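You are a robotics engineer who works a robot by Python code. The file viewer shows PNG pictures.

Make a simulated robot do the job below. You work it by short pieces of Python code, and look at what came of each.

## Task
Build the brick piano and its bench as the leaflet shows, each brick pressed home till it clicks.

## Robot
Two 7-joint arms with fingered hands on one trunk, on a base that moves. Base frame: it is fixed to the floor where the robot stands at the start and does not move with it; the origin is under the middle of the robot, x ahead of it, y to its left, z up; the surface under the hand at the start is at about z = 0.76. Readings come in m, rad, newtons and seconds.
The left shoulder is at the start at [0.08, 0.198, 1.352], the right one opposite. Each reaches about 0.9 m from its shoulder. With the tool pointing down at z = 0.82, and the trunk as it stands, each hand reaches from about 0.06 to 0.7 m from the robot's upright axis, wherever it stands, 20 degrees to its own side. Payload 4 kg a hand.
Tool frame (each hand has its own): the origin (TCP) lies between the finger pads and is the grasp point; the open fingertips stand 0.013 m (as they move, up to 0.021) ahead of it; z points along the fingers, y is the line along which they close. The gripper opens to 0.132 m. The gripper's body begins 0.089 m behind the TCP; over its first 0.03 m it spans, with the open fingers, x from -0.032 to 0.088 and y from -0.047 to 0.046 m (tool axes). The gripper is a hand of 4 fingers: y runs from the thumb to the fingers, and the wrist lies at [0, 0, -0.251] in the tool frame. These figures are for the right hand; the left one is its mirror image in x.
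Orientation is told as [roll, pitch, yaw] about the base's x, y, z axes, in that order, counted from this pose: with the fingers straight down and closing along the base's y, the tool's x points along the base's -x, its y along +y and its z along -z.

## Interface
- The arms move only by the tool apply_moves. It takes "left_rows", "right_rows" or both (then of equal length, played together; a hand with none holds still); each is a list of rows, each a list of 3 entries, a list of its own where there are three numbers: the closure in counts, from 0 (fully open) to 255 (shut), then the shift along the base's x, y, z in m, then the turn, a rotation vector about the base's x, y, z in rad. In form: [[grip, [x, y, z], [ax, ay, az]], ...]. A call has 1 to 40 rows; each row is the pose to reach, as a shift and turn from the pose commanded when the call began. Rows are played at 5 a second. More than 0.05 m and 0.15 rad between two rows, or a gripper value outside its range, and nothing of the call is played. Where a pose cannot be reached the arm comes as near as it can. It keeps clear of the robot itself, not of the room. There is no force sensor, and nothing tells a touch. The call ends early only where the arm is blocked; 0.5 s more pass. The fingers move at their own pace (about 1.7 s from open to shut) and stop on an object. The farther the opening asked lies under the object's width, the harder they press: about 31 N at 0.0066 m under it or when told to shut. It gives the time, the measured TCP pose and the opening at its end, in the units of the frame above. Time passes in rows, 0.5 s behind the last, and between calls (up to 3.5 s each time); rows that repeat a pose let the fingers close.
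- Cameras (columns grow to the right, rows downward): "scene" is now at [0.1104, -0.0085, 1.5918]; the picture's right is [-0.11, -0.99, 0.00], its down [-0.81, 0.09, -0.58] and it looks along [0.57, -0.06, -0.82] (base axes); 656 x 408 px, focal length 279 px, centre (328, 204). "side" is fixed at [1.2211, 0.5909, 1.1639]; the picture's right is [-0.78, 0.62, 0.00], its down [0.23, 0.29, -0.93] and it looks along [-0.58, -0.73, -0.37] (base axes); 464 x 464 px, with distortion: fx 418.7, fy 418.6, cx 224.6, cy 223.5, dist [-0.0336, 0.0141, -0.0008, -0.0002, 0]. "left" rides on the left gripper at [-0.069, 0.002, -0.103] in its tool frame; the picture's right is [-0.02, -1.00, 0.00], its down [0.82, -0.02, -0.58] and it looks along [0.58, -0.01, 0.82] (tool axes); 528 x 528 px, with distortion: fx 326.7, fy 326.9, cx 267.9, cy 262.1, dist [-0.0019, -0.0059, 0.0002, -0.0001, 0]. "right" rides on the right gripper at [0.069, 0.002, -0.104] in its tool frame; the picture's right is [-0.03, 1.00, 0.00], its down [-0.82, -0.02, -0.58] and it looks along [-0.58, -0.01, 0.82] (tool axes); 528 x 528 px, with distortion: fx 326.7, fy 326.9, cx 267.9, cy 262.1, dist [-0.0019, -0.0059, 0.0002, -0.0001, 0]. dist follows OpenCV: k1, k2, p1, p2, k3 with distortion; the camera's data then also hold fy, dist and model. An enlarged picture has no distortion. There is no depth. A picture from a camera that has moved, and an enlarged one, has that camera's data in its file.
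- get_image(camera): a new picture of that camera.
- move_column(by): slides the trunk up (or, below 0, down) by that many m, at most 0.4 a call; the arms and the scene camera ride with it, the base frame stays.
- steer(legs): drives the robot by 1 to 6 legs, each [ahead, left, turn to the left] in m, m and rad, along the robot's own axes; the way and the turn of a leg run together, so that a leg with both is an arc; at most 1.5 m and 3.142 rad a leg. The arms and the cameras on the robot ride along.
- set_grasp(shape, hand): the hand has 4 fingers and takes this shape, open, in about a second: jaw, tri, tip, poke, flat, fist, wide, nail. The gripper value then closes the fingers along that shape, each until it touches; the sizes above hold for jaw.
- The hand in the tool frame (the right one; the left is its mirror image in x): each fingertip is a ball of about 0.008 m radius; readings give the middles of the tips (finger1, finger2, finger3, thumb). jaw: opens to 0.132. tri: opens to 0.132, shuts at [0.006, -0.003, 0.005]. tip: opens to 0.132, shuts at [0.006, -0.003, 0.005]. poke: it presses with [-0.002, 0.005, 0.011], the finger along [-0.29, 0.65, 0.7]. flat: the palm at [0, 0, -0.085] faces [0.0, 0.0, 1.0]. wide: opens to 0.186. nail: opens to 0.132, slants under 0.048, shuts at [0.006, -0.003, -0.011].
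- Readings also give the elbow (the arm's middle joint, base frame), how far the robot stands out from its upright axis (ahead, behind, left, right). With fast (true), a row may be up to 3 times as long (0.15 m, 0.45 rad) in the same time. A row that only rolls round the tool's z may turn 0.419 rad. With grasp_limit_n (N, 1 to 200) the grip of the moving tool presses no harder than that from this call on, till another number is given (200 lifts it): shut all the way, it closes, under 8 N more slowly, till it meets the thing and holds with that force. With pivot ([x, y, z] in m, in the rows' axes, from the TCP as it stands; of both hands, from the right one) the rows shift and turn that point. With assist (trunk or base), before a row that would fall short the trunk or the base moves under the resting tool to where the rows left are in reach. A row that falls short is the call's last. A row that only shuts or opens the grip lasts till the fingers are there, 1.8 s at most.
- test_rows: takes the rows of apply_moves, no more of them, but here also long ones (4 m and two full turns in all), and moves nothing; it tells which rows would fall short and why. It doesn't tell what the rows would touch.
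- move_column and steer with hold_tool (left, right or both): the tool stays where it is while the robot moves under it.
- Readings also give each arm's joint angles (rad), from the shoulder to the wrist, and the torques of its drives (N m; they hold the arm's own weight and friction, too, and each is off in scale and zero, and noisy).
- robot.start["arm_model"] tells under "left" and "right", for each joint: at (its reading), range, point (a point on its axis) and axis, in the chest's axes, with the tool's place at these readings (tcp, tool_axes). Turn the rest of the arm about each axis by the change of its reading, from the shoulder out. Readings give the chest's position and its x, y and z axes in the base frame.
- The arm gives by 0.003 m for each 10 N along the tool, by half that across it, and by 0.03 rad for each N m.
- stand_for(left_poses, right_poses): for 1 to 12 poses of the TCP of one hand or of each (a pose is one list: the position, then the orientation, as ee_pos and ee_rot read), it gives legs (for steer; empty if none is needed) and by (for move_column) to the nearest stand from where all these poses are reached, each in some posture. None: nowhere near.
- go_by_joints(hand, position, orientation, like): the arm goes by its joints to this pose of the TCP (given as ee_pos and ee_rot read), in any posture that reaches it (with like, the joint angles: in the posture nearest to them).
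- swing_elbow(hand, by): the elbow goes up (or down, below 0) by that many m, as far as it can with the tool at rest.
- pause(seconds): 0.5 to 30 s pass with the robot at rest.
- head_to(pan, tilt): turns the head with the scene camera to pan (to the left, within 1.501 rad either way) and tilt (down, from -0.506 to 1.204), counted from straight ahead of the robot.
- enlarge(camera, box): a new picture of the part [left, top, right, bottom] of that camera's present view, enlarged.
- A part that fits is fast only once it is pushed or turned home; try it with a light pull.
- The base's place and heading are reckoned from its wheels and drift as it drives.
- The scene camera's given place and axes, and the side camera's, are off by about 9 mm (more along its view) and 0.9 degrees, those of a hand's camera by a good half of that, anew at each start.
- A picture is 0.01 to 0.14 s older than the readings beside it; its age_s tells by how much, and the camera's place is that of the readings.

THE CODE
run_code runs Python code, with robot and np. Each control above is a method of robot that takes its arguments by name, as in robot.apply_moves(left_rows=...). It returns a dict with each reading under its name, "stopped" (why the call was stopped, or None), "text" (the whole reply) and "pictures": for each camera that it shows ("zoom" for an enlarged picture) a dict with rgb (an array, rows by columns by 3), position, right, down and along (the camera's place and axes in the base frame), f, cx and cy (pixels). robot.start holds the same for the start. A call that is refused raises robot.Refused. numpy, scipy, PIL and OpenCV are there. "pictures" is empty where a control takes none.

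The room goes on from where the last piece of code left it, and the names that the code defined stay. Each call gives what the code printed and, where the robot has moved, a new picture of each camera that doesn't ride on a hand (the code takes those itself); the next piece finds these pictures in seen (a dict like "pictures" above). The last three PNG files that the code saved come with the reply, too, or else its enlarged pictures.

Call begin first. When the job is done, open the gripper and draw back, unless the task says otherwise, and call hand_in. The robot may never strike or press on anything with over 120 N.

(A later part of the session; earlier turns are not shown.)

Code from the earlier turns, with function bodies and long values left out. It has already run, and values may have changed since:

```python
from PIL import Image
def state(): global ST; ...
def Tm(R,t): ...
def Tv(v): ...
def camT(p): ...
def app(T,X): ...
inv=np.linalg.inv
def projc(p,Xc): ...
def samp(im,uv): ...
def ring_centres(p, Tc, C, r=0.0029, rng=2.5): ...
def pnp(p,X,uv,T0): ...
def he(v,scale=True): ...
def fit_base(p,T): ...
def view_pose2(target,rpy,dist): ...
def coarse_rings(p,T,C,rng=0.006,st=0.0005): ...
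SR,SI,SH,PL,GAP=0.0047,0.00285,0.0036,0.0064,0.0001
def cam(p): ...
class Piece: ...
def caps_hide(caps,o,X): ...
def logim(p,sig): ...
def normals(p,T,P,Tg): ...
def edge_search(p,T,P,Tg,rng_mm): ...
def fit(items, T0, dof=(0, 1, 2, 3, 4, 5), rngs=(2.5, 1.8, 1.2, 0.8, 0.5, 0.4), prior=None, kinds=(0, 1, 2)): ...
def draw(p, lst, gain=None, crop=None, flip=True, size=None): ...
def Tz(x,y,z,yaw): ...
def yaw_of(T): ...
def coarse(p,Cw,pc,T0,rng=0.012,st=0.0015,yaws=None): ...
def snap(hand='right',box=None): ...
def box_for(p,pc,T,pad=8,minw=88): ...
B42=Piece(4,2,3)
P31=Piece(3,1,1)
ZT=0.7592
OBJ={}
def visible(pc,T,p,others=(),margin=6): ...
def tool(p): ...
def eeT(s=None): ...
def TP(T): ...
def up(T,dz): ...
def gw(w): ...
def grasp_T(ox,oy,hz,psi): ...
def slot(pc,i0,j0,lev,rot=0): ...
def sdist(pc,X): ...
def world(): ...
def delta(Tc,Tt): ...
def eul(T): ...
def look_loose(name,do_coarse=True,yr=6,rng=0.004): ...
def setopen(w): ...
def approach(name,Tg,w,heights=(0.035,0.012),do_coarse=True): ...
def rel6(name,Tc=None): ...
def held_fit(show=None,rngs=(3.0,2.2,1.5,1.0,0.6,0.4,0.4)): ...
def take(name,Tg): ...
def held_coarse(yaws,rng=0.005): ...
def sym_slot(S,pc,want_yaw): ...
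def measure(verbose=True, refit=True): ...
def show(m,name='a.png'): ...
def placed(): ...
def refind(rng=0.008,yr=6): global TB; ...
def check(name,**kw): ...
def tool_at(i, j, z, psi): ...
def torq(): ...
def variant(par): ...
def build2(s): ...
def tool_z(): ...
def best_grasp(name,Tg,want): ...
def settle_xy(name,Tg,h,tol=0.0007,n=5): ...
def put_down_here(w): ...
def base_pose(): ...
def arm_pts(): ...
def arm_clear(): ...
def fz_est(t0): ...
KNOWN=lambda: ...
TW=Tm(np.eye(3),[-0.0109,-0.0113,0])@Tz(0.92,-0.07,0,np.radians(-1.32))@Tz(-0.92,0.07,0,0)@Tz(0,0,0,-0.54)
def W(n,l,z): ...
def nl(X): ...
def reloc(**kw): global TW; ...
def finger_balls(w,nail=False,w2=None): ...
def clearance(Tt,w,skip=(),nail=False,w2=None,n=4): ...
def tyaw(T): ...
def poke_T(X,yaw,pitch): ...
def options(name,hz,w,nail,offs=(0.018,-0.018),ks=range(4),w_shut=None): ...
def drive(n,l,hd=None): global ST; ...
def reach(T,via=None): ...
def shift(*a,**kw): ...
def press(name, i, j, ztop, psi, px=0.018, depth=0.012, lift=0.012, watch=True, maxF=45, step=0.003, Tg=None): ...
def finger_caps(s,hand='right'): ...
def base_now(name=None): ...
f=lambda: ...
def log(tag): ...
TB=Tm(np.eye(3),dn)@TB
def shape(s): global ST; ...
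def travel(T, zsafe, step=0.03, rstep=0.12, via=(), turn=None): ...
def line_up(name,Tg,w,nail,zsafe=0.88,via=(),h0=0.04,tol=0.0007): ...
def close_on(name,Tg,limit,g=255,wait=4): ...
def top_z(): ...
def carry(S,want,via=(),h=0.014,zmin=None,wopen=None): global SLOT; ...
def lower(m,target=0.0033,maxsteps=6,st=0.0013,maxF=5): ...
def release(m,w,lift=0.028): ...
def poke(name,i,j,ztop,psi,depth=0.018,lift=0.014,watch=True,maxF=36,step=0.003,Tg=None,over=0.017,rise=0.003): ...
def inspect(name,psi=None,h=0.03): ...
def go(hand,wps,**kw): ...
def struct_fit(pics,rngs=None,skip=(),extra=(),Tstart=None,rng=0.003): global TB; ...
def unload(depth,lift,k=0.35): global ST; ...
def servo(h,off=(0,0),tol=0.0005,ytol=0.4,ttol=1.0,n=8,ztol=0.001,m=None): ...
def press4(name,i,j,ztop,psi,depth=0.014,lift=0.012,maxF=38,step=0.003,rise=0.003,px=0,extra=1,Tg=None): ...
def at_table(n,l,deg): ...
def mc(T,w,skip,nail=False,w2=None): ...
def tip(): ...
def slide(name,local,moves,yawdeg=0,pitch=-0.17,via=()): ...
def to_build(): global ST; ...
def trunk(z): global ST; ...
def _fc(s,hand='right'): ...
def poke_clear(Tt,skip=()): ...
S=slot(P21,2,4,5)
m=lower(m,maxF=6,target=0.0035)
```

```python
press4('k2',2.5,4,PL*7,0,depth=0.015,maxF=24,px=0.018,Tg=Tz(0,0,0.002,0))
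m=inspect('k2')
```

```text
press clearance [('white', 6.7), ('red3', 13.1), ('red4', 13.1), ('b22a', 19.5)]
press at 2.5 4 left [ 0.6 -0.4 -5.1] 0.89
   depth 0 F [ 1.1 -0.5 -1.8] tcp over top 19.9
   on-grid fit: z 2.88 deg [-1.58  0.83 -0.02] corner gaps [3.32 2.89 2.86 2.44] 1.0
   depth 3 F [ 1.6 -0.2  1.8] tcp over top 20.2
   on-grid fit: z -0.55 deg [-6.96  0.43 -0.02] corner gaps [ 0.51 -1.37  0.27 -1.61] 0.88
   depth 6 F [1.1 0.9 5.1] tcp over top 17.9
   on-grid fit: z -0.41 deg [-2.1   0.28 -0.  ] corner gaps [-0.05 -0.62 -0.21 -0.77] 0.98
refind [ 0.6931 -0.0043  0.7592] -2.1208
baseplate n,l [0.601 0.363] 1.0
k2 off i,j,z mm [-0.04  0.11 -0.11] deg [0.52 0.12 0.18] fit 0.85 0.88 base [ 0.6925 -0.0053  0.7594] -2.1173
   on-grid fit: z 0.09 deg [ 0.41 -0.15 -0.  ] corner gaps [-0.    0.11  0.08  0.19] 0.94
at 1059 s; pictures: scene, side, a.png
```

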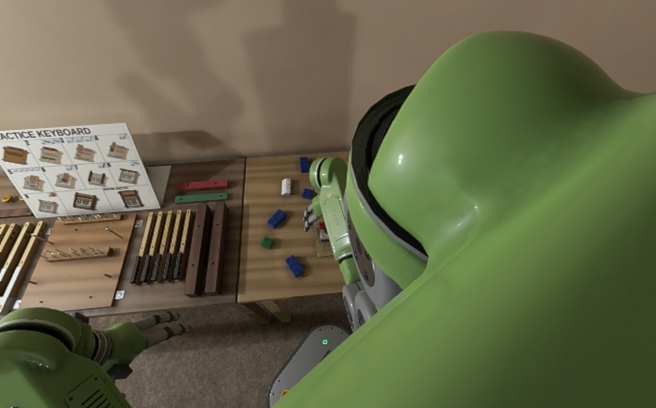

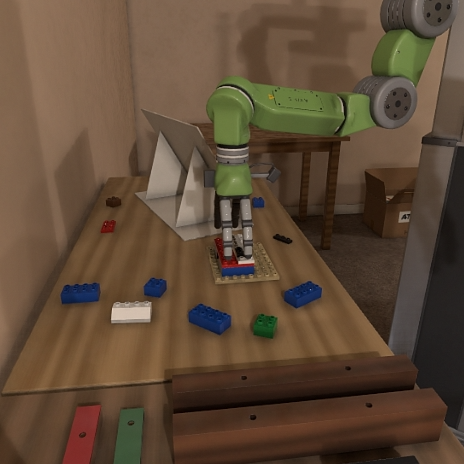

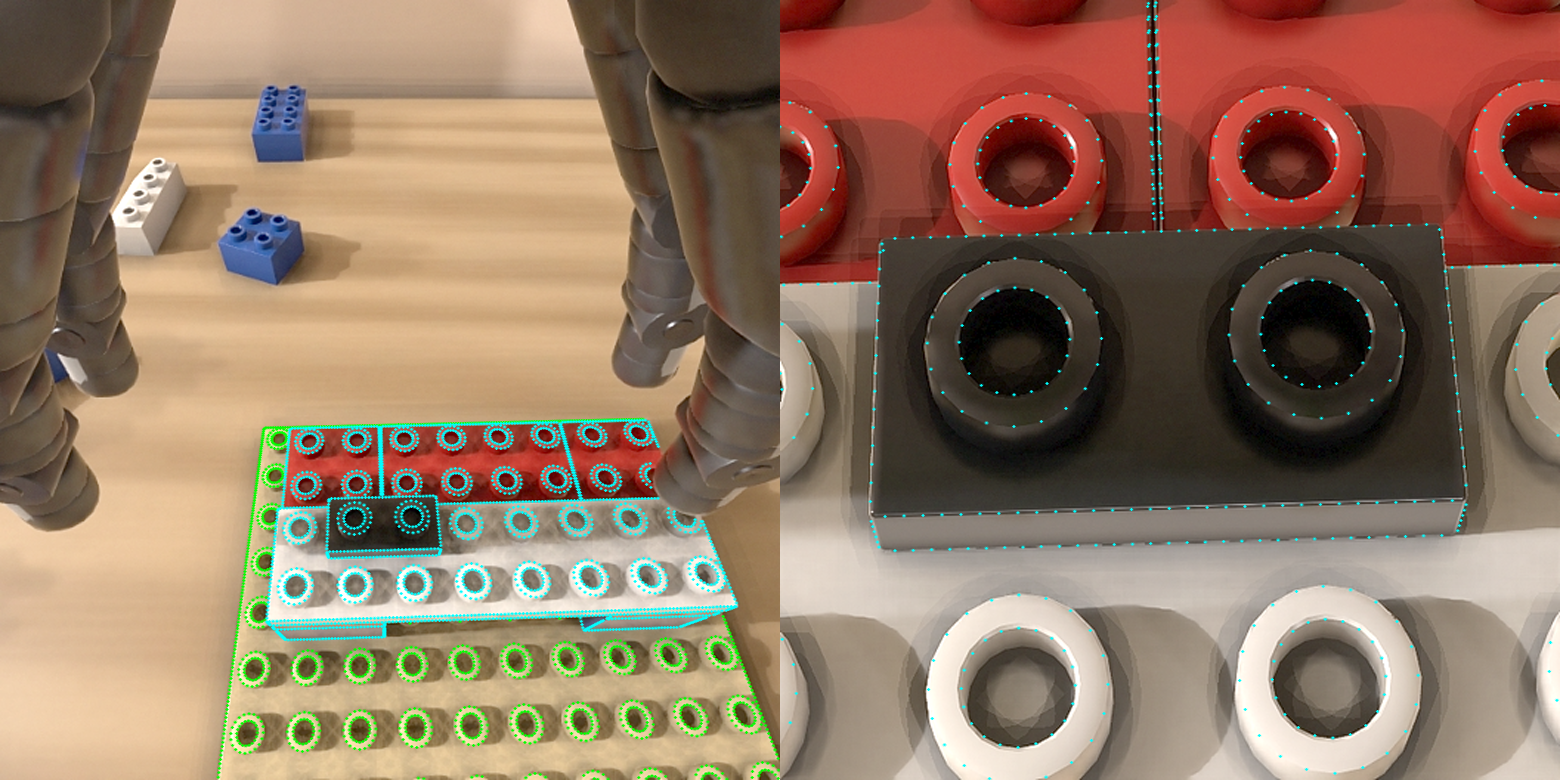

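```python
options('k3',-0.0017,0.026,True,offs=(0,),ks=(0,2),w_shut=0.0)
S=slot(P31,5,4,5)
for hz in (-0.0017,0.0005,0.0013):
  Tg=grasp_T(0,0,hz,0)
  for k in (0,2):
    Tt=TB@S@Tz(0,0,0.0033,k*np.pi/2)@Tg
    print(hz,k,tyaw(Tt),clearance(Tt,0.012,skip=['k3'],nail=True),clearance(Tt,0.022,skip=['k3'],nail=True,n=2))
for k in (0,2):
    Tt=OBJ['k3'][1]@grasp_T(0,0,-0.0017,k*np.pi/2); print(tyaw(Tt),reach(Tt))
```

```text
0 0 125.4 [('table', 0.2), ('base', 11.2), ('leaf', 35.5), ('white', 41.5)] [('table', 0.2), ('base', 20.4)]
2 0 -54.6 [('table', 0.2), ('base', 11.2), ('white', 41.5), ('red2', 42.8)] [('table', 0.2), ('base', 20.4)]
-0.0017 0 -88.8 [('white', -0.8), ('red4', 5.4), ('red2', 5.4), ('b23b', 11.8)] [('white', -1.0), ('red2', 5.4)]
-0.0017 2 91.2 [('white', -0.8), ('red4', 5.4), ('red2', 5.4), ('b23b', 11.8)] [('white', -1.0), ('red2', 5.4)]
0.0005 0 -88.8 [('white', 1.2), ('red4', 7.6), ('red2', 7.6), ('b23b', 14.0)] [('white', 1.2), ('red2', 7.6)]
0.0005 2 91.2 [('white', 1.2), ('red4', 7.6), ('red2', 7.6), ('b23b', 14.0)] [('white', 1.2), ('red2', 7.6)]
0.0013 0 -88.8 [('white', 2.0), ('red4', 8.4), ('red2', 8.4), ('b23b', 14.8)] [('white', 2.0), ('red2', 8.4)]
0.0013 2 91.2 [('white', 2.0), ('red4', 8.4), ('red2', 8.4), ('b23b', 14.8)] [('white', 2.0), ('red2', 8.4)]
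125.4 every row is in reach
-54.6 every row is in reach
at 1059 s; pictures: scene, side
```

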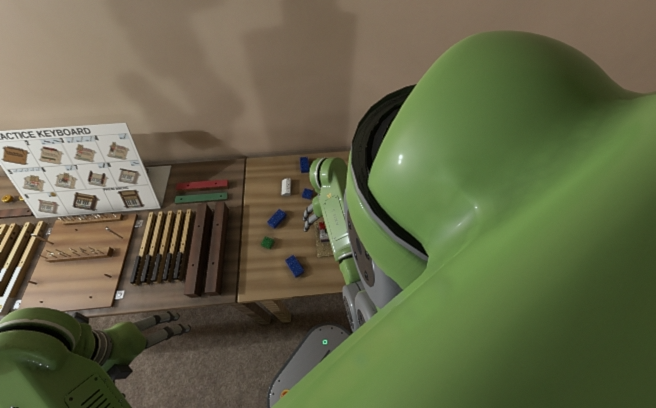

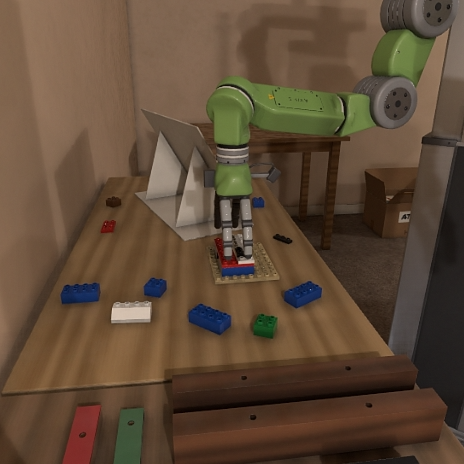

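```python
Tg=grasp_T(0,0,-0.0017,np.pi)
r=line_up('k3',Tg,0.025,True,zsafe=0.86)
p=snap(); Image.fromarray(draw(p,[(OBJ['k3'][0],inv(cam(p))@OBJ['k3'][1],(255,255,0))],size=900)).save('r.png')
```

```text
k3 [ 0.5362 -0.0323  0.7592] 1.6363 {'n': 279, 'inl': 0.94, 'med': 0.043}
k3 [ 0.5364 -0.0324  0.7592] 1.6354 {'n': 275, 'inl': 0.93, 'med': 0.04}
arm axis to leaflet 0.109 seg 6 pts(n,l,z) [[0.328, 0.345, 1.409], [0.246, 0.392, 1.271], [0.226, 0.404, 1.101], [0.485, 0.255, 1.03]]
clearance [('table', 0.2), ('base', 11.5), ('white', 40.6), ('red2', 41.9)]
k3 [ 0.5356 -0.032   0.7592] 1.6406 {'n': 272, 'inl': 0.93, 'med': 0.056}
left [-0.1 -0.2  0.8] [-3. -3. -0.]
k3 [ 0.5363 -0.0319  0.7593] 1.6345 {'n': 270, 'inl': 0.8, 'med': 0.093}
at grasp [-0.2 -1.  -1.2]
at 1072 s; pictures: scene, side, r.png
```

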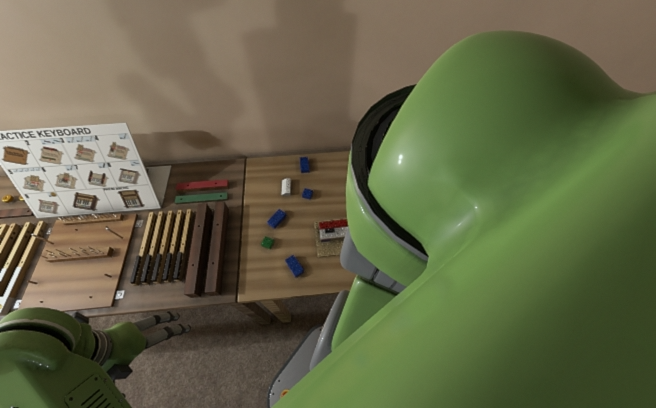

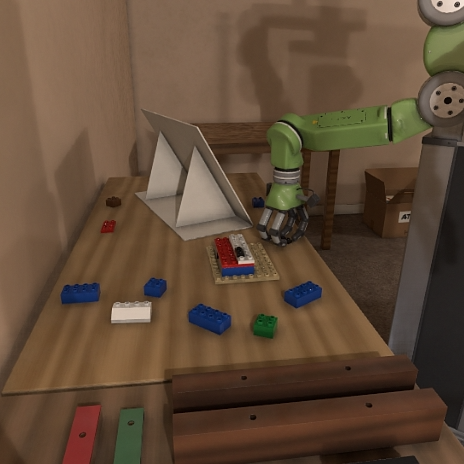

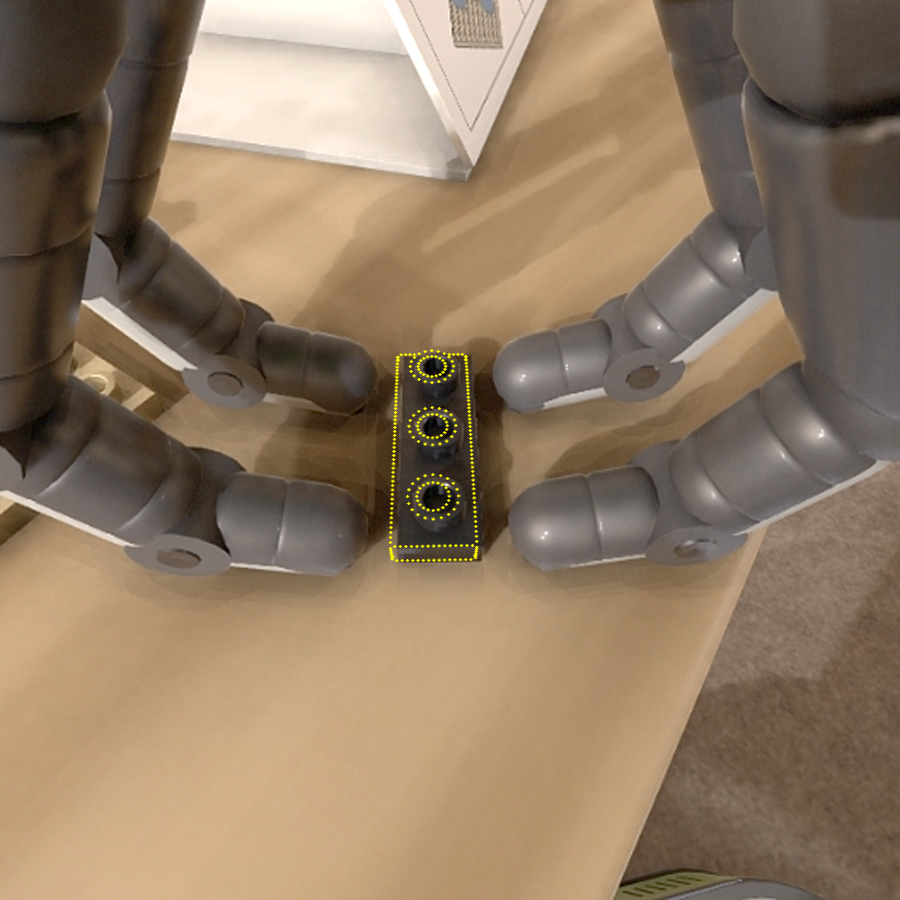

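```python
state()
p,z,T=look_loose('k3',False); d,rv=delta(tool(p),T@Tg); print((d*1000).round(2),np.degrees(rv).round(2))
if np.abs(d).max()>0.0006:
    shift(d*0.8,step=0.002,hold=2)
    p,z,T=look_loose('k3',False); d,rv=delta(tool(p),T@Tg); print((d*1000).round(2),np.degrees(rv).round(2))
```

```text
k3 [ 0.5352 -0.0316  0.7594] 1.6347 {'n': 270, 'inl': 0.9, 'med': 0.056}
[ 0.43 -1.54  0.15] [-0.15 -0.15 -0.3 ]
k3 [ 0.5361 -0.0317  0.7595] 1.6342 {'n': 270, 'inl': 0.9, 'med': 0.055}
[-0.07 -0.28  0.21] [-0.14 -0.13 -0.32]
at 1073 s; pictures: scene, side, 2856_zoom.png, 2859_zoom.png
```

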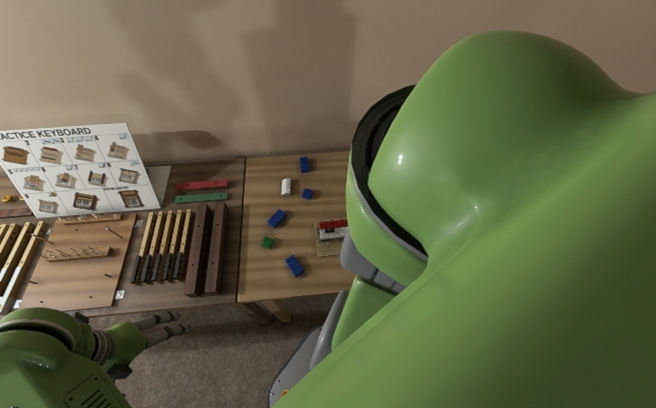

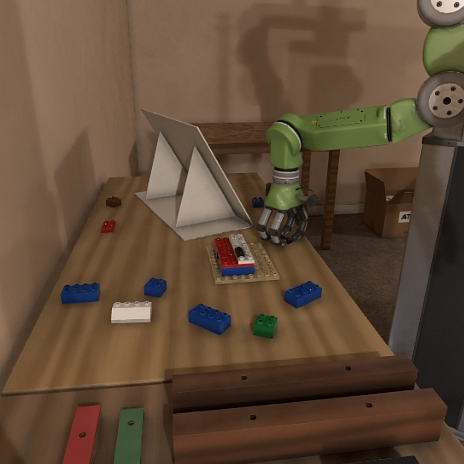

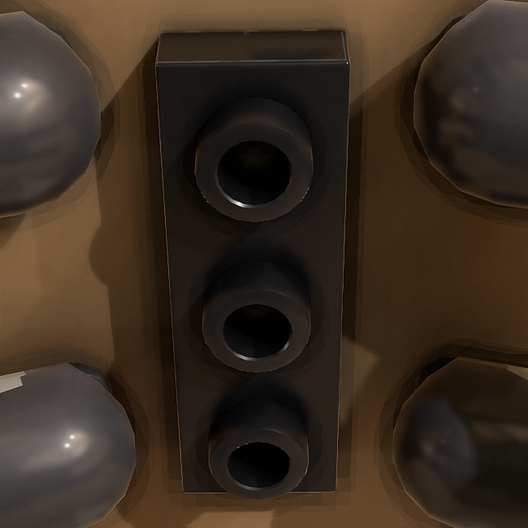

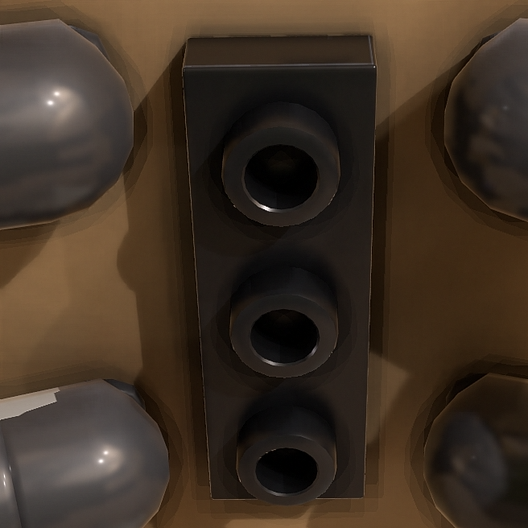

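```python
r=close_on('k3',Tg,5,wait=5)
```

```text
shut 0.0132 [[0.0178, 0.0137, -0.0118], [-0.0175, 0.0133, -0.0125], [-0.0182, -0.0127, -0.0107], [0.0172, -0.0146, -0.0109]]
held: tool in piece mm [ 0.23  0.37 -1.63] deg [  0.25   0.27 178.8 ] {'n': 187, 'inl': 0.96, 'med': 0.041} w 0.0132
held: tool in piece mm [0.41 0.31 0.39] deg [  0.3    0.51 178.77] {'n': 186, 'inl': 0.96, 'med': 0.046} w 0.0125
held: tool in piece mm [0.5  0.3  0.38] deg [  0.63   1.17 178.94] {'n': 190, 'inl': 0.88, 'med': 0.032} w 0.0128
held: tool in piece mm [0.62 0.33 0.55] deg [  0.43   1.34 178.97] {'n': 190, 'inl': 0.95, 'med': 0.026} w 0.0127
held: tool in piece mm [0.63 0.33 0.56] deg [  0.37   1.36 178.97] {'n': 190, 'inl': 0.95, 'med': 0.026} w 0.0127
underside over table mm 9.4
at 1081 s; pictures: scene, side, a.png
```

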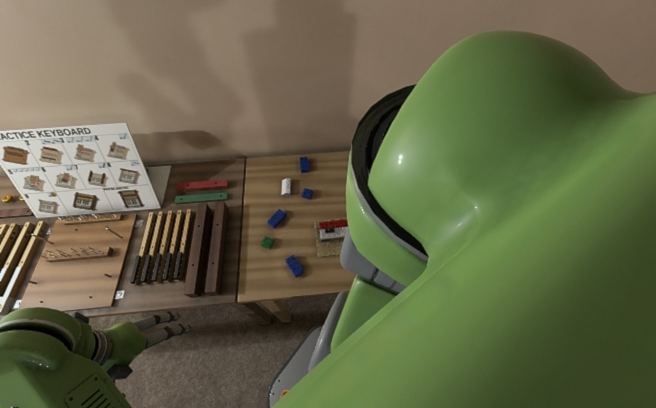

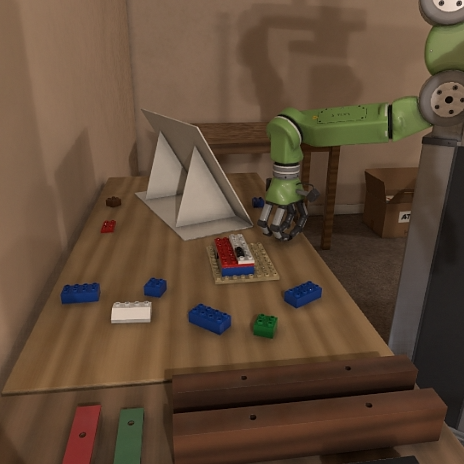

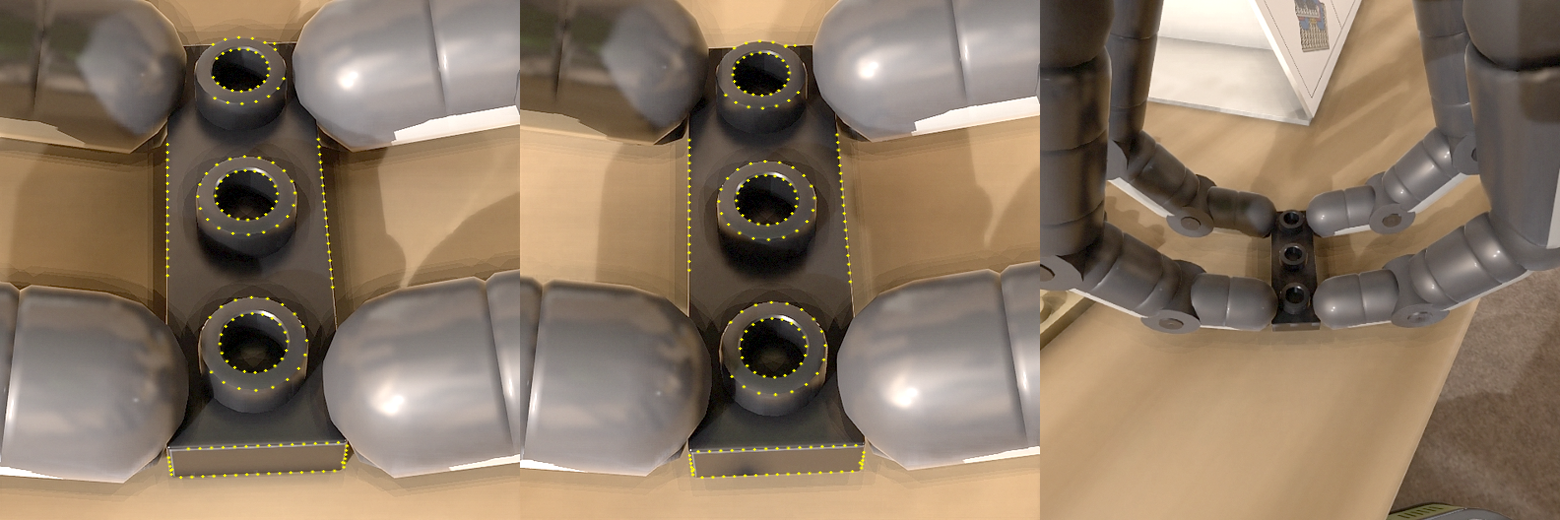

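```python
S=slot(P31,5,4,5)
m=carry(S,-89,wopen=0.023)
```

```text
place yaw -89.9
held: tool in piece mm [0.55 0.36 0.47] deg [ -0.     1.14 179.05] {'n': 187, 'inl': 0.91, 'med': 0.023} w 0.0127
refind [ 0.6945 -0.0053  0.7592] -2.1173
off i,j,z mm [ 1.97 -0.92 30.84] deg [ 0.37  0.14 -0.32] fit 0.87 0.9 base [ 0.6939 -0.0057  0.7587] -2.1172 tcp-in-piece [0.5 0.4 0.5]
clearance held [('white', 0.2), ('red2', 6.4), ('red4', 7.1), ('b22c', 12.8)] open [('white', -0.1), ('red2', 6.3), ('red4', 7.0), ('b23b', 12.7)]
off i,j,z mm [-1.32 -0.46 13.56] deg [ 0.48 -0.11  0.24] fit 0.87 0.9 base [ 0.6926 -0.0054  0.7585] -2.1183 tcp-in-piece [0.7 0.4 0.6]
at 1086 s; pictures: scene, side, a.png
```

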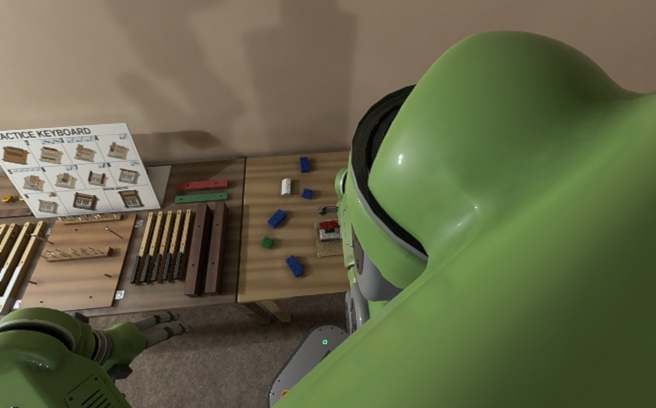

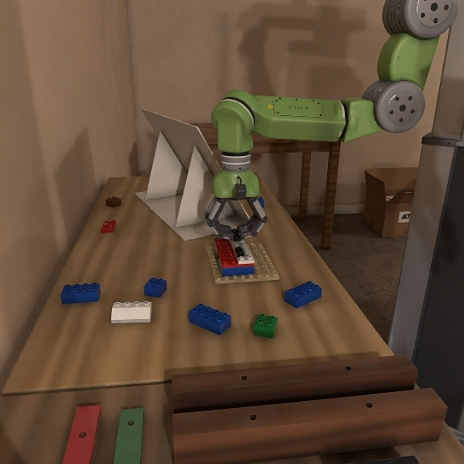

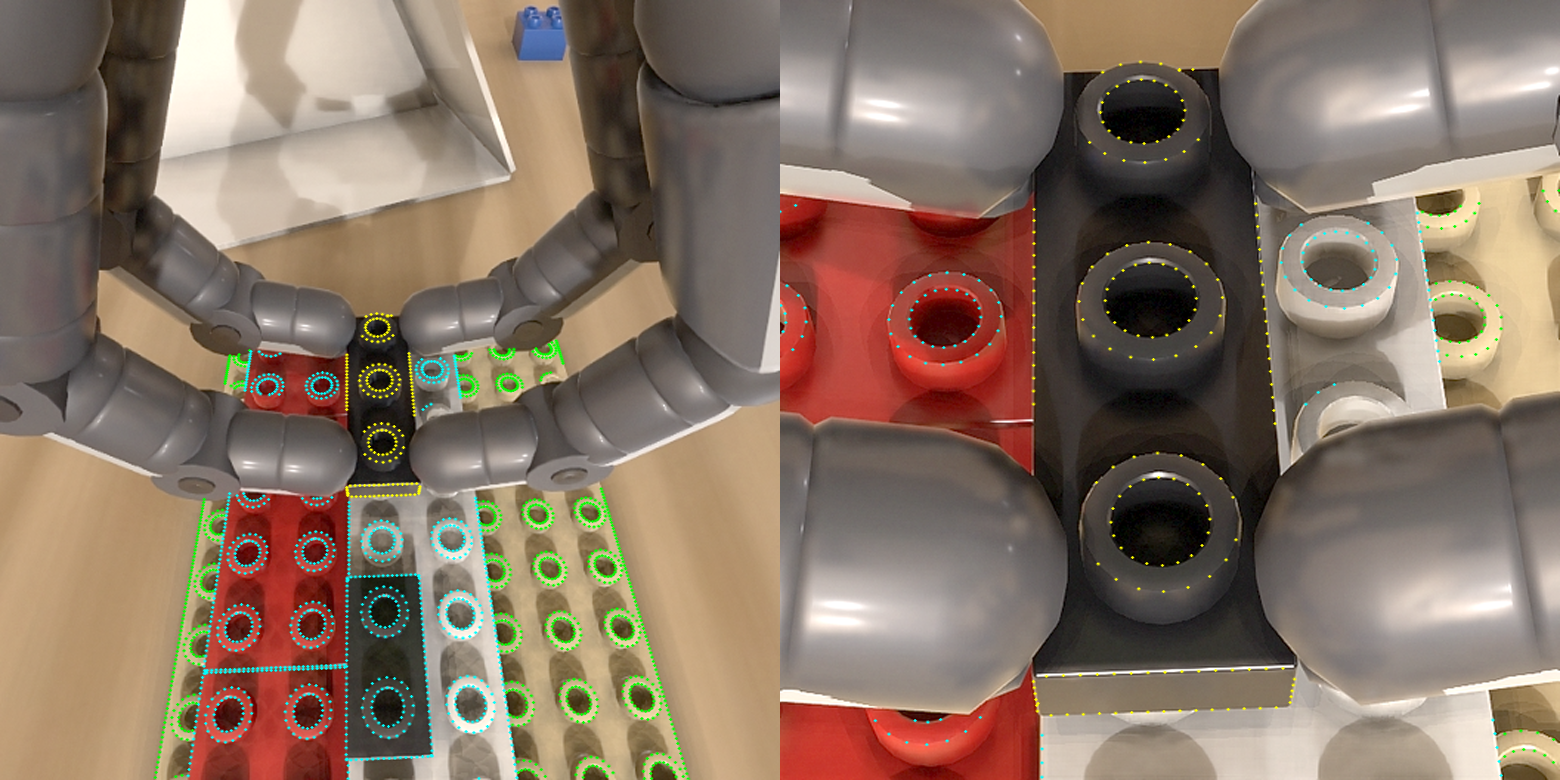

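```python
p=m['p']; Cw=cam(p)
u,v=528-539*528/780,528-20*528/780
dirc=np.array([(u-p['cx'])/p['f'],(v-p['cy'])/p['f'],1]); dw=Cw[:3,:3]@dirc; t=(ZT+0.021-Cw[2,3])/dw[2]; X=Cw[:3,3]+t*dw; print('b22d',nl(X))
Xb22d=X.copy()
m=servo(0.0062,m=m,tol=0.0004,ytol=0.5,ttol=1.2)
m=lower(m,maxF=6,target=0.0036)
show(m)
```

```text
b22d [0.497 0.012]
off i,j,z mm [-0.07 -0.48  6.33] deg [ 0.92 -0.02  0.18] fit 0.88 0.9 base [ 0.6924 -0.005   0.7595] -2.1162 tcp-in-piece [0.6 0.5 0.6]
off i,j,z mm [-0.43  0.15  5.91] deg [ 0.81 -0.03  0.26] fit 0.89 0.93 base [ 0.6927 -0.0061  0.7595] -2.1164 tcp-in-piece [0.6 0.5 0.6]
off i,j,z mm [ 0.35 -0.35  6.4 ] deg [ 0.65 -0.1  -0.31] fit 0.88 0.93 base [ 0.6925 -0.0044  0.7601] -2.117 tcp-in-piece [0.6 0.5 0.6]
off i,j,z mm [0.08 0.47 5.88] deg [ 0.69 -0.07  0.29] fit 0.87 0.93 base [ 0.6932 -0.0045  0.7586] -2.1171 tcp-in-piece [0.6 0.5 0.6]
off i,j,z mm [-0.24  0.11  6.32] deg [ 0.58 -0.13 -0.29] fit 0.87 0.93 base [ 0.6933 -0.0068  0.7601] -2.118 tcp-in-piece [0.6 0.5 0.6]
off i,j,z mm [-0.44 -0.07  4.84] deg [ 0.67 -0.12 -0.35] fit 0.87 0.91 base [ 0.6929 -0.0041  0.7595] -2.1174 tcp-in-piece [0.6 0.4 0.6]
   cmd 1.3 F [ 1.  -2.4 -2.8]
off i,j,z mm [0.32 0.08 3.22] deg [ 0.84 -0.24 -0.49] fit 0.87 0.94 base [ 0.6928 -0.0039  0.7597] -2.1173 tcp-in-piece [0.6 0.5 0.6]
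   cmd 2.6 F [ 0.8 -1.5 -0.6]
at 1092 s; pictures: scene, side, a.png
```

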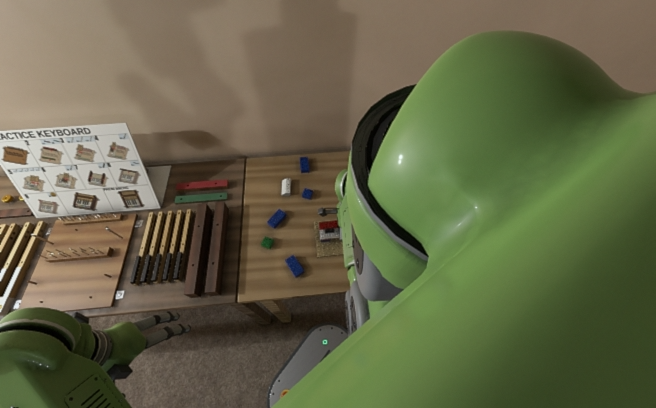

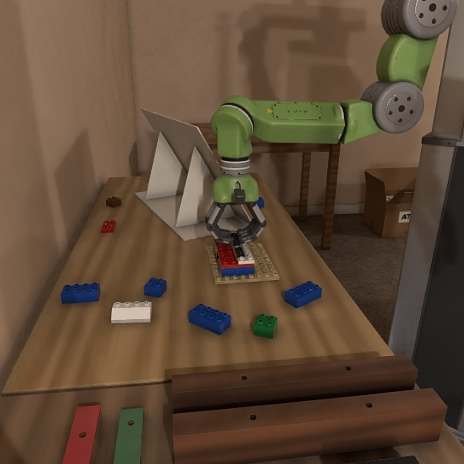

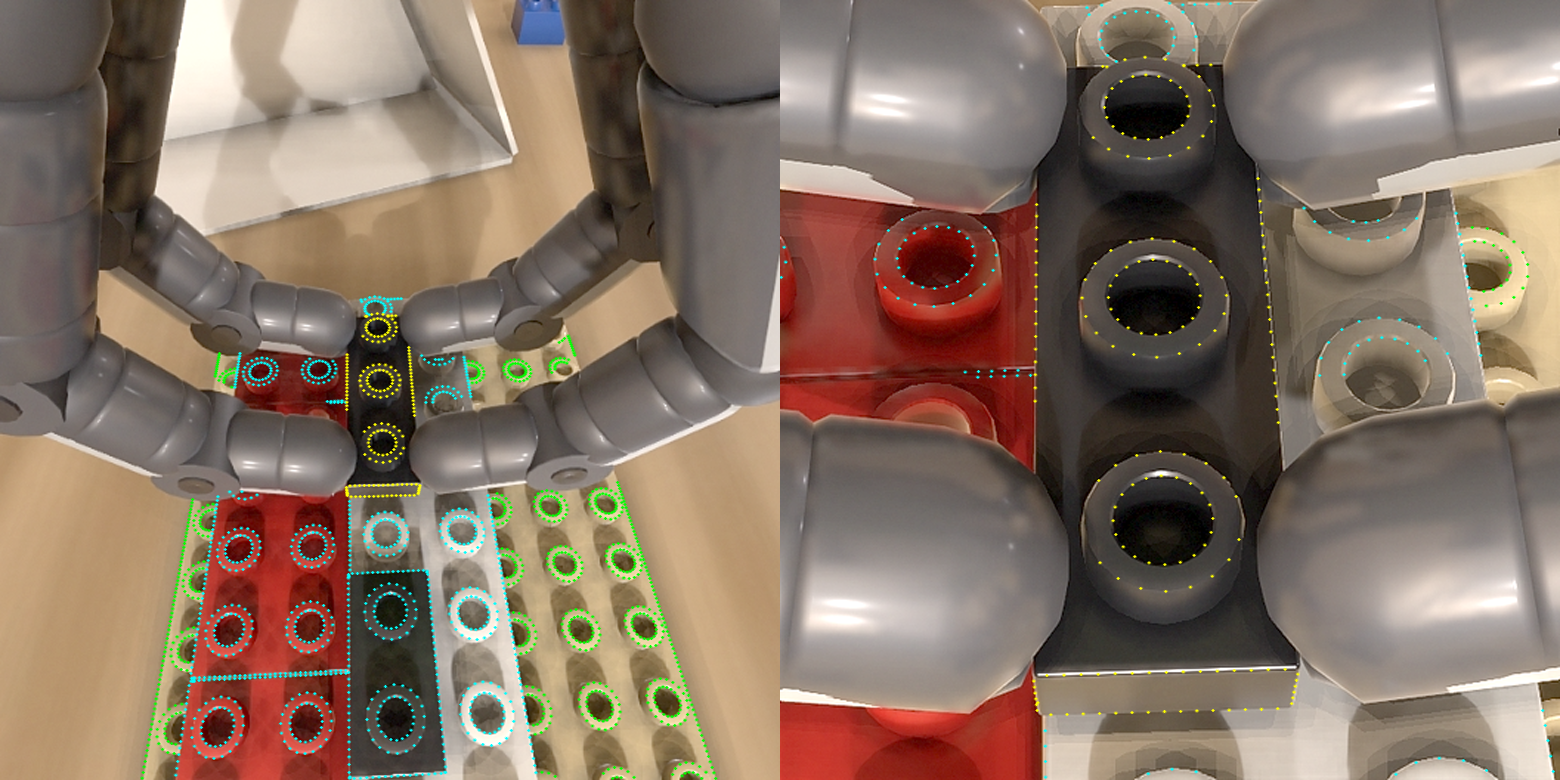

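```python
r=release(m,0.021)
```

```text
refind [ 0.6918 -0.0049  0.7592] -2.126
k3 off i,j,z mm [0.08 0.24 3.52] deg [ 2.04  0.57 -0.36] fit 0.85 0.93 base [ 0.6924 -0.0048  0.7599] -2.117
   on-grid fit: z 3.62 deg [-0.36 -0.69  0.  ] corner gaps [3.39 3.29 3.95 3.86] 0.8
at 1095 s; pictures: scene, side, a.png
```

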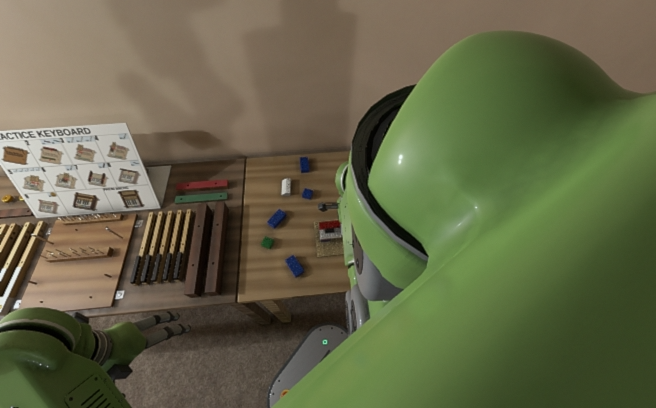

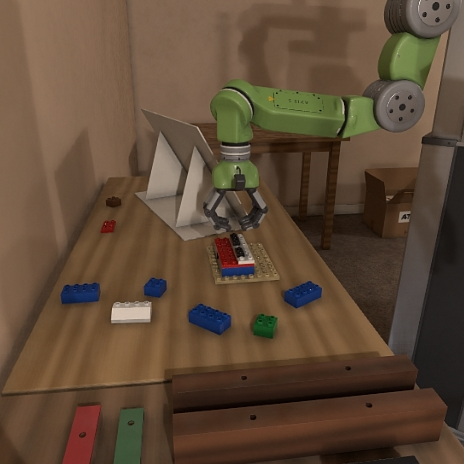

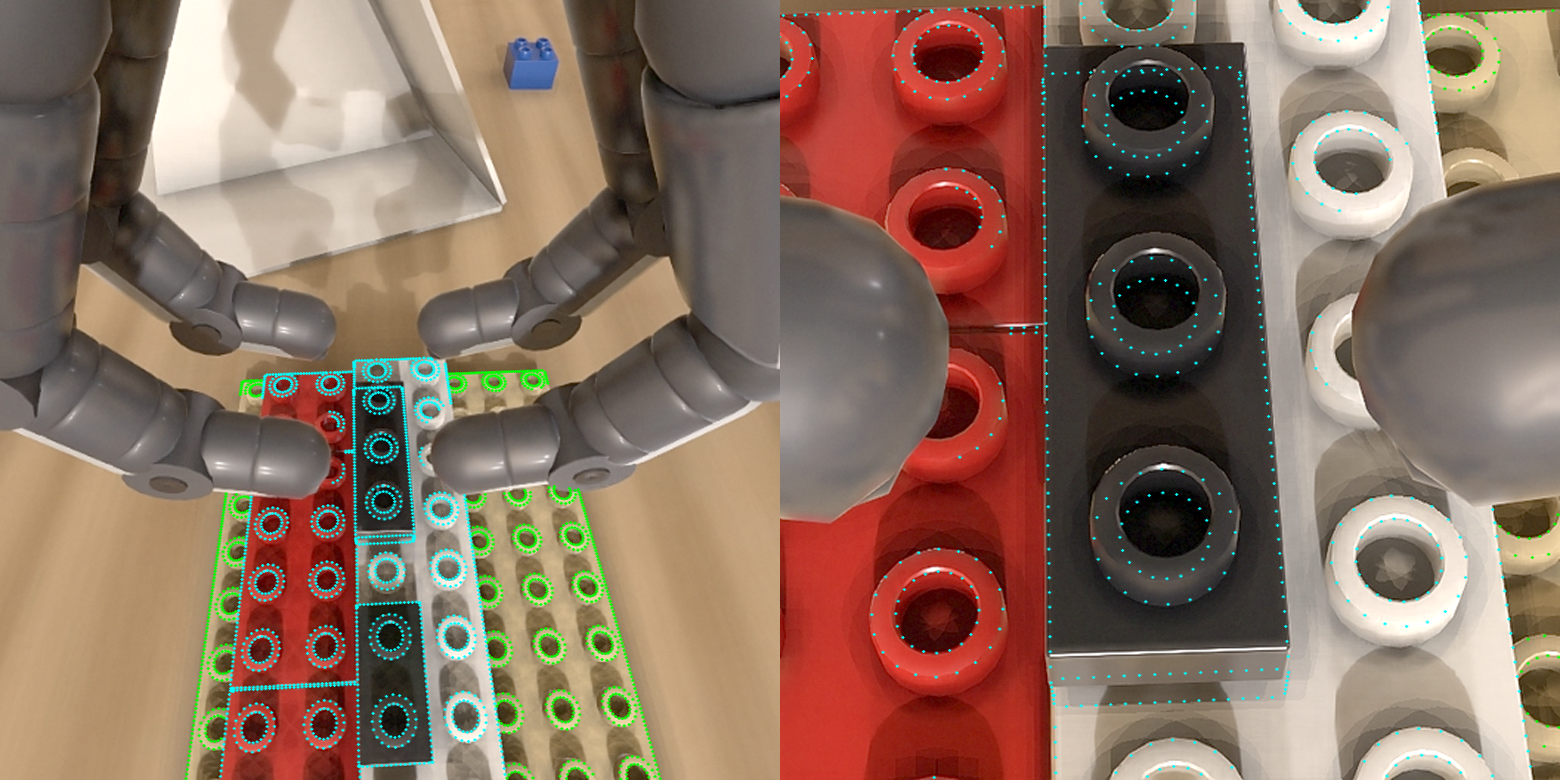

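```python
pz=snap(); 
press4('k3',6,4,PL*7,0,depth=0.018,maxF=24,px=0.018,Tg=Tz(0,0,0.002,0),extra=2)
press4('k2',2.5,4,PL*7,0,depth=0.012,maxF=16,px=0.018,Tg=Tz(0,0,0.0005,0),extra=5)
m=inspect('k2'); m=inspect('k3')
```

```text
press clearance [('white', 6.7), ('red4', 13.1), ('red2', 14.2), ('b23b', 19.5)]
press at 6 4 left [ 0.1  0.5 -7.8] 0.88
   depth 0 F [-2.  -1.3  3.9] tcp over top 22.1
   on-grid fit: z 3.05 deg [ 2.52 -1.06 -0.07] corner gaps [2.27 2.95 3.15 3.83] 0.87
   depth 3 F [-4.1  3.  12.4] tcp over top 19.6
   on-grid fit: z -0.41 deg [ 6.5   0.78 -0.02] corner gaps [-0.96  0.79 -1.6   0.15] 0.58
   depth 6 F [-2.1  5.  16.5] tcp over top 18.3
   on-grid fit: z -0.1 deg [ 1.19 -1.7  -0.05] corner gaps [-0.97 -0.64  0.44  0.76] 0.86
   depth 9 F [-1.3  0.8 15.2] tcp over top 17.9
   on-grid fit: z -0.14 deg [ 1.31 -1.61 -0.05] corner gaps [-0.99 -0.63  0.35  0.7 ] 0.88
   depth 12 F [-1.8  4.4 22.2] tcp over top 17.3
   on-grid fit: z -0.07 deg [ 1.11 -1.45 -0.04] corner gaps [-0.82 -0.52  0.38  0.68] 0.84
   depth 15 F [-4.   8.3 35.2] tcp over top 17.1
   on-grid fit: z -0.08 deg [ 1.01 -1.28 -0.05] corner gaps [-0.75 -0.48  0.31  0.58] 0.87
refind [ 0.6937 -0.0048  0.7592] -2.11
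baseplate n,l [0.601 0.363] 1.6
press clearance [('white', 6.7), ('red3', 13.1), ('red4', 13.1), ('k3', 18.1)]
press at 2.5 4 left [-0.2 -0.2 -8.1] 0.89
   depth 0 F [-1.8  0.1  2.1] tcp over top 18.1
   on-grid fit: z -0.41 deg [-1.68 -0.1  -0.01] corner gaps [-0.21 -0.67 -0.15 -0.61] 0.96
   depth 3 F [-3.2  1.5  9.2] tcp over top 18.2
   on-grid fit: z -0.53 deg [-2.12 -0.07 -0.01] corner gaps [-0.27 -0.84 -0.23 -0.8 ] 0.96
   depth 6 F [-4.7  1.1 14.8] tcp over top 18.0
   on-grid fit: z -0.48 deg [-1.94 -0.1  -0.01] corner gaps [-0.25 -0.77 -0.19 -0.72] 0.96
   depth 9 F [-3.4  2.2 17.9] tcp over top 17.8
   on-grid fit: z -0.42 deg [-1.89  0.   -0.01] corner gaps [-0.17 -0.68 -0.17 -0.68] 0.96
refind [ 0.6928 -0.0045  0.7592] -2.1199
baseplate n,l [0.6   0.363] 1.0
k2 off i,j,z mm [-0.07 -0.    0.09] deg [0.34 0.36 0.17] fit 0.86 0.9 base [ 0.6943 -0.0051  0.7582] -2.1166
   on-grid fit: z 0.08 deg [ 0.38 -0.07 -0.  ] corner gaps [0.01 0.11 0.05 0.15] 0.93
k3 off i,j,z mm [ 0.03  0.11 -0.06] deg [ 0.74 -0.03 -0.6 ] fit 0.85 0.96 base [ 0.6943 -0.0051  0.7582] -2.1167
   on-grid fit: z -0.04 deg [ 0.   -0.41  0.  ] corner gaps [-0.2  -0.2   0.13  0.13] 0.86
at 1130 s; pictures: scene, side, a.png
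```

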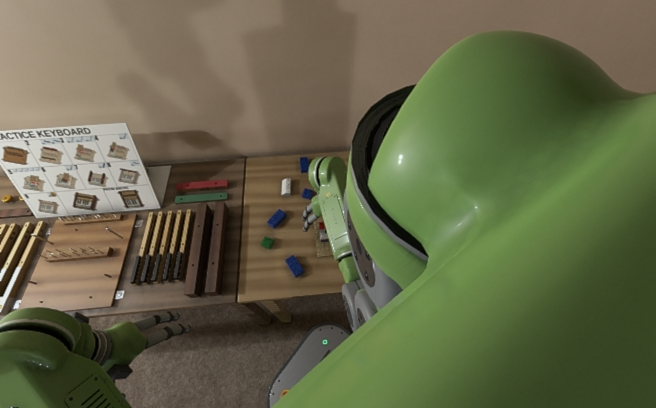

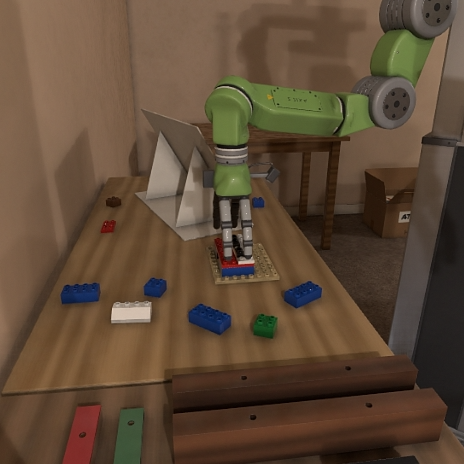

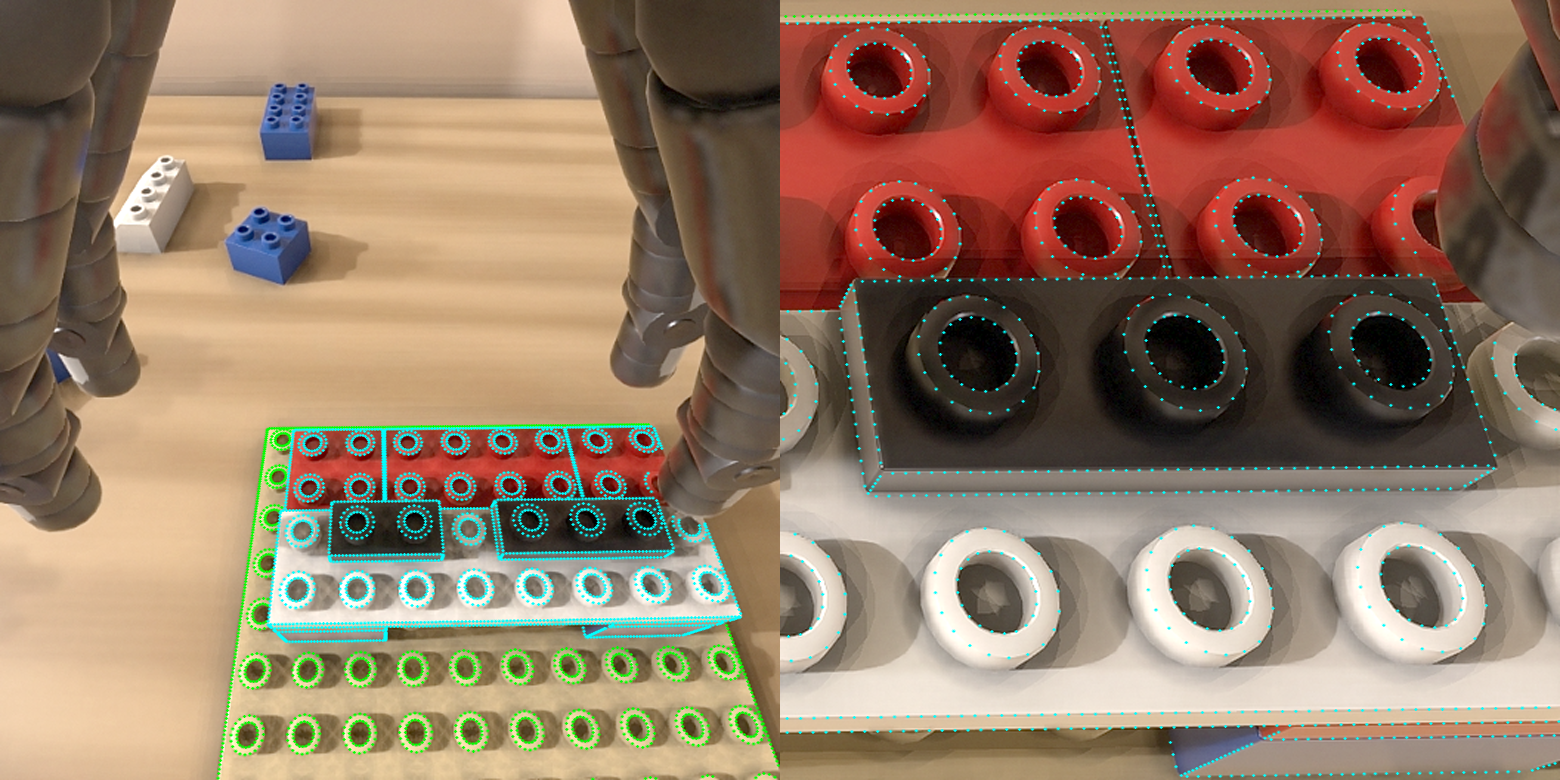

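```python
OBJ['b22d'][1]=Tz(Xb22d[0],Xb22d[1],ZT,yaw_of(TW)+0.1)
for nme in ('b24b','b24c'):
    print(nme,nl(OBJ[nme][1][:3,3]),np.degrees(yaw_of(OBJ[nme][1])-yaw_of(TW)))
    print(' ends'); options(nme,0.0205,0.074,False,offs=(0.018,),ks=(1,3),w_shut=0.0)
    print(' nail'); options(nme,0.0111,0.041,True,offs=(0,),ks=(0,2))
for i0 in (1,5):
    S=slot(B42,i0,5,4)
    for hz in (0.0111,0.0133):
        for k in (0,2):
            Tt=TB@S@Tz(0,0,0.0033,k*np.pi/2)@grasp_T(0,0,hz,0)
            print(i0,hz,tyaw(Tt),clearance(Tt,0.028,nail=True,n=3),clearance(Tt,0.038,nail=True,n=2))
    for k in (0,2):
        Tt=TB@S@Tz(0,0,0.0033,k*np.pi/2)@grasp_T(0,0,0.0205,np.pi/2)@Tz(-0.018,0,0,0)
        print(i0,'ends',tyaw(Tt),clearance(Tt,0.064,w2=0,n=3),clearance(Tt,0.074,n=2))
```

```text
b24b [0.684 0.57 ] 138.0515365091218
 ends
1 0.018 -131.9 [('table', 5.3), ('green', 6.9), ('slope', 46.6), ('b22b', 59.1)] [('table', 5.3), ('green', 32.3)]
3 0.018 48.1 [('table', 5.3), ('green', 16.6), ('slope', 25.7), ('b22b', 59.1)] [('table', 5.3), ('green', 41.6)]
 nail
0 0 138.1 [('table', 13.0), ('green', 38.7), ('slope', 57.9), ('base', 71.1)] 
2 0 -41.9 [('table', 13.0), ('green', 38.7), ('slope', 57.9), ('base', 71.1)] 
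b24c [0.511 0.516] 209.13034967599387
 ends
1 0.018 -60.9 [('table', 5.2), ('base', 44.3), ('green', 45.3), ('b22a', 73.7)] [('table', 5.2), ('base', 34.8)]
3 0.018 119.1 [('table', 5.2), ('green', 32.3), ('base', 75.7), ('white', 81.7)] [('table', 5.2), ('green', 60.6)]
 nail
0 0 -150.9 [('table', 12.9), ('base', 27.0), ('white', 46.0), ('red3', 48.6)] 
2 0 29.1 [('table', 12.9), ('base', 27.0), ('white', 46.0), ('red3', 48.6)] 
1 0.0111 -88.8 [('k2', 1.8), ('white', 5.5), ('k3', 10.8)] [('k2', 0.9), ('white', 5.4)]
1 0.0111 91.2 [('k2', 1.8), ('white', 5.5), ('k3', 10.8)] [('k2', 0.9), ('white', 5.4)]
1 0.0133 -88.8 [('k2', 3.3), ('white', 7.7), ('k3', 11.9)] [('k2', 2.1), ('white', 7.6)]
1 0.0133 91.2 [('k2', 3.3), ('white', 7.7), ('k3', 11.9)] [('k2', 2.1), ('white', 7.6)]
1 ends 1.2 [('red4', 4.1), ('k3', 9.3), ('red3', 11.5)] [('red4', 4.8), ('k3', 9.3)]
1 ends -178.8 [('white', -2.3), ('k2', -0.6), ('red3', 4.1)] [('k3', -0.6), ('white', -0.5)]
5 0.0111 -88.8 [('k3', -0.2), ('white', 5.5), ('red2', 11.9)] [('k3', -1.0), ('white', 5.4)]
5 0.0111 91.2 [('k3', -0.2), ('white', 5.5), ('red2', 11.9)] [('k3', -1.0), ('white', 5.4)]
5 0.0133 -88.8 [('k3', 1.5), ('white', 7.7), ('red2', 14.0)] [('k3', 1.2), ('white', 7.6)]
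5 0.0133 91.2 [('k3', 1.5), ('white', 7.7), ('red2', 14.0)] [('k3', 1.2), ('white', 7.6)]
5 ends 1.2 [('red4', 4.1), ('k2', 11.2), ('k3', 11.2)] [('red4', 4.8), ('k2', 9.6)]
5 ends -178.8 [('white', -2.3), ('k3', -0.6), ('red2', 4.1)] [('white', -0.5), ('k2', 0.0)]
at 1130 s; pictures: none, as the robot has not moved
```

```python
Tg=grasp_T(0,0,0.0205,3*np.pi/2)@Tz(-0.018,0,0,0)
print(reach(OBJ['b24b'][1]@Tg))
r=line_up('b24b',Tg,0.074,False,zsafe=0.86)
p=snap(); Image.fromarray(draw(p,[(OBJ['b24b'][0],inv(cam(p))@OBJ['b24b'][1],(255,255,0))],size=900)).save('r.png')
```

```text
every row is in reach
b24b [0.8759 0.1251 0.7589] 1.8462 {'n': 611, 'inl': 0.78, 'med': 0.077}
b24b [0.8754 0.1257 0.7592] 1.8453 {'n': 611, 'inl': 0.72, 'med': 0.102}
arm axis to leaflet 0.314 seg 3 pts(n,l,z) [[0.329, 0.345, 1.409], [0.353, 0.361, 1.243], [0.441, 0.417, 1.107], [0.695, 0.581, 1.052]]
clearance [('table', 5.3), ('green', 17.2), ('slope', 25.1), ('b22b', 59.2)]
b24b [0.8759 0.1248 0.7589] 1.848 {'n': 611, 'inl': 0.93, 'med': 0.059}
left [-0.3 -0.6  0.6] [ 4.  4. -5.]
b24b [0.8761 0.1245 0.7593] 1.8462 {'n': 611, 'inl': 0.89, 'med': 0.064}
at grasp [ 0.1 -0.5 -0.9]
at 1141 s; pictures: scene, side, r.png
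```

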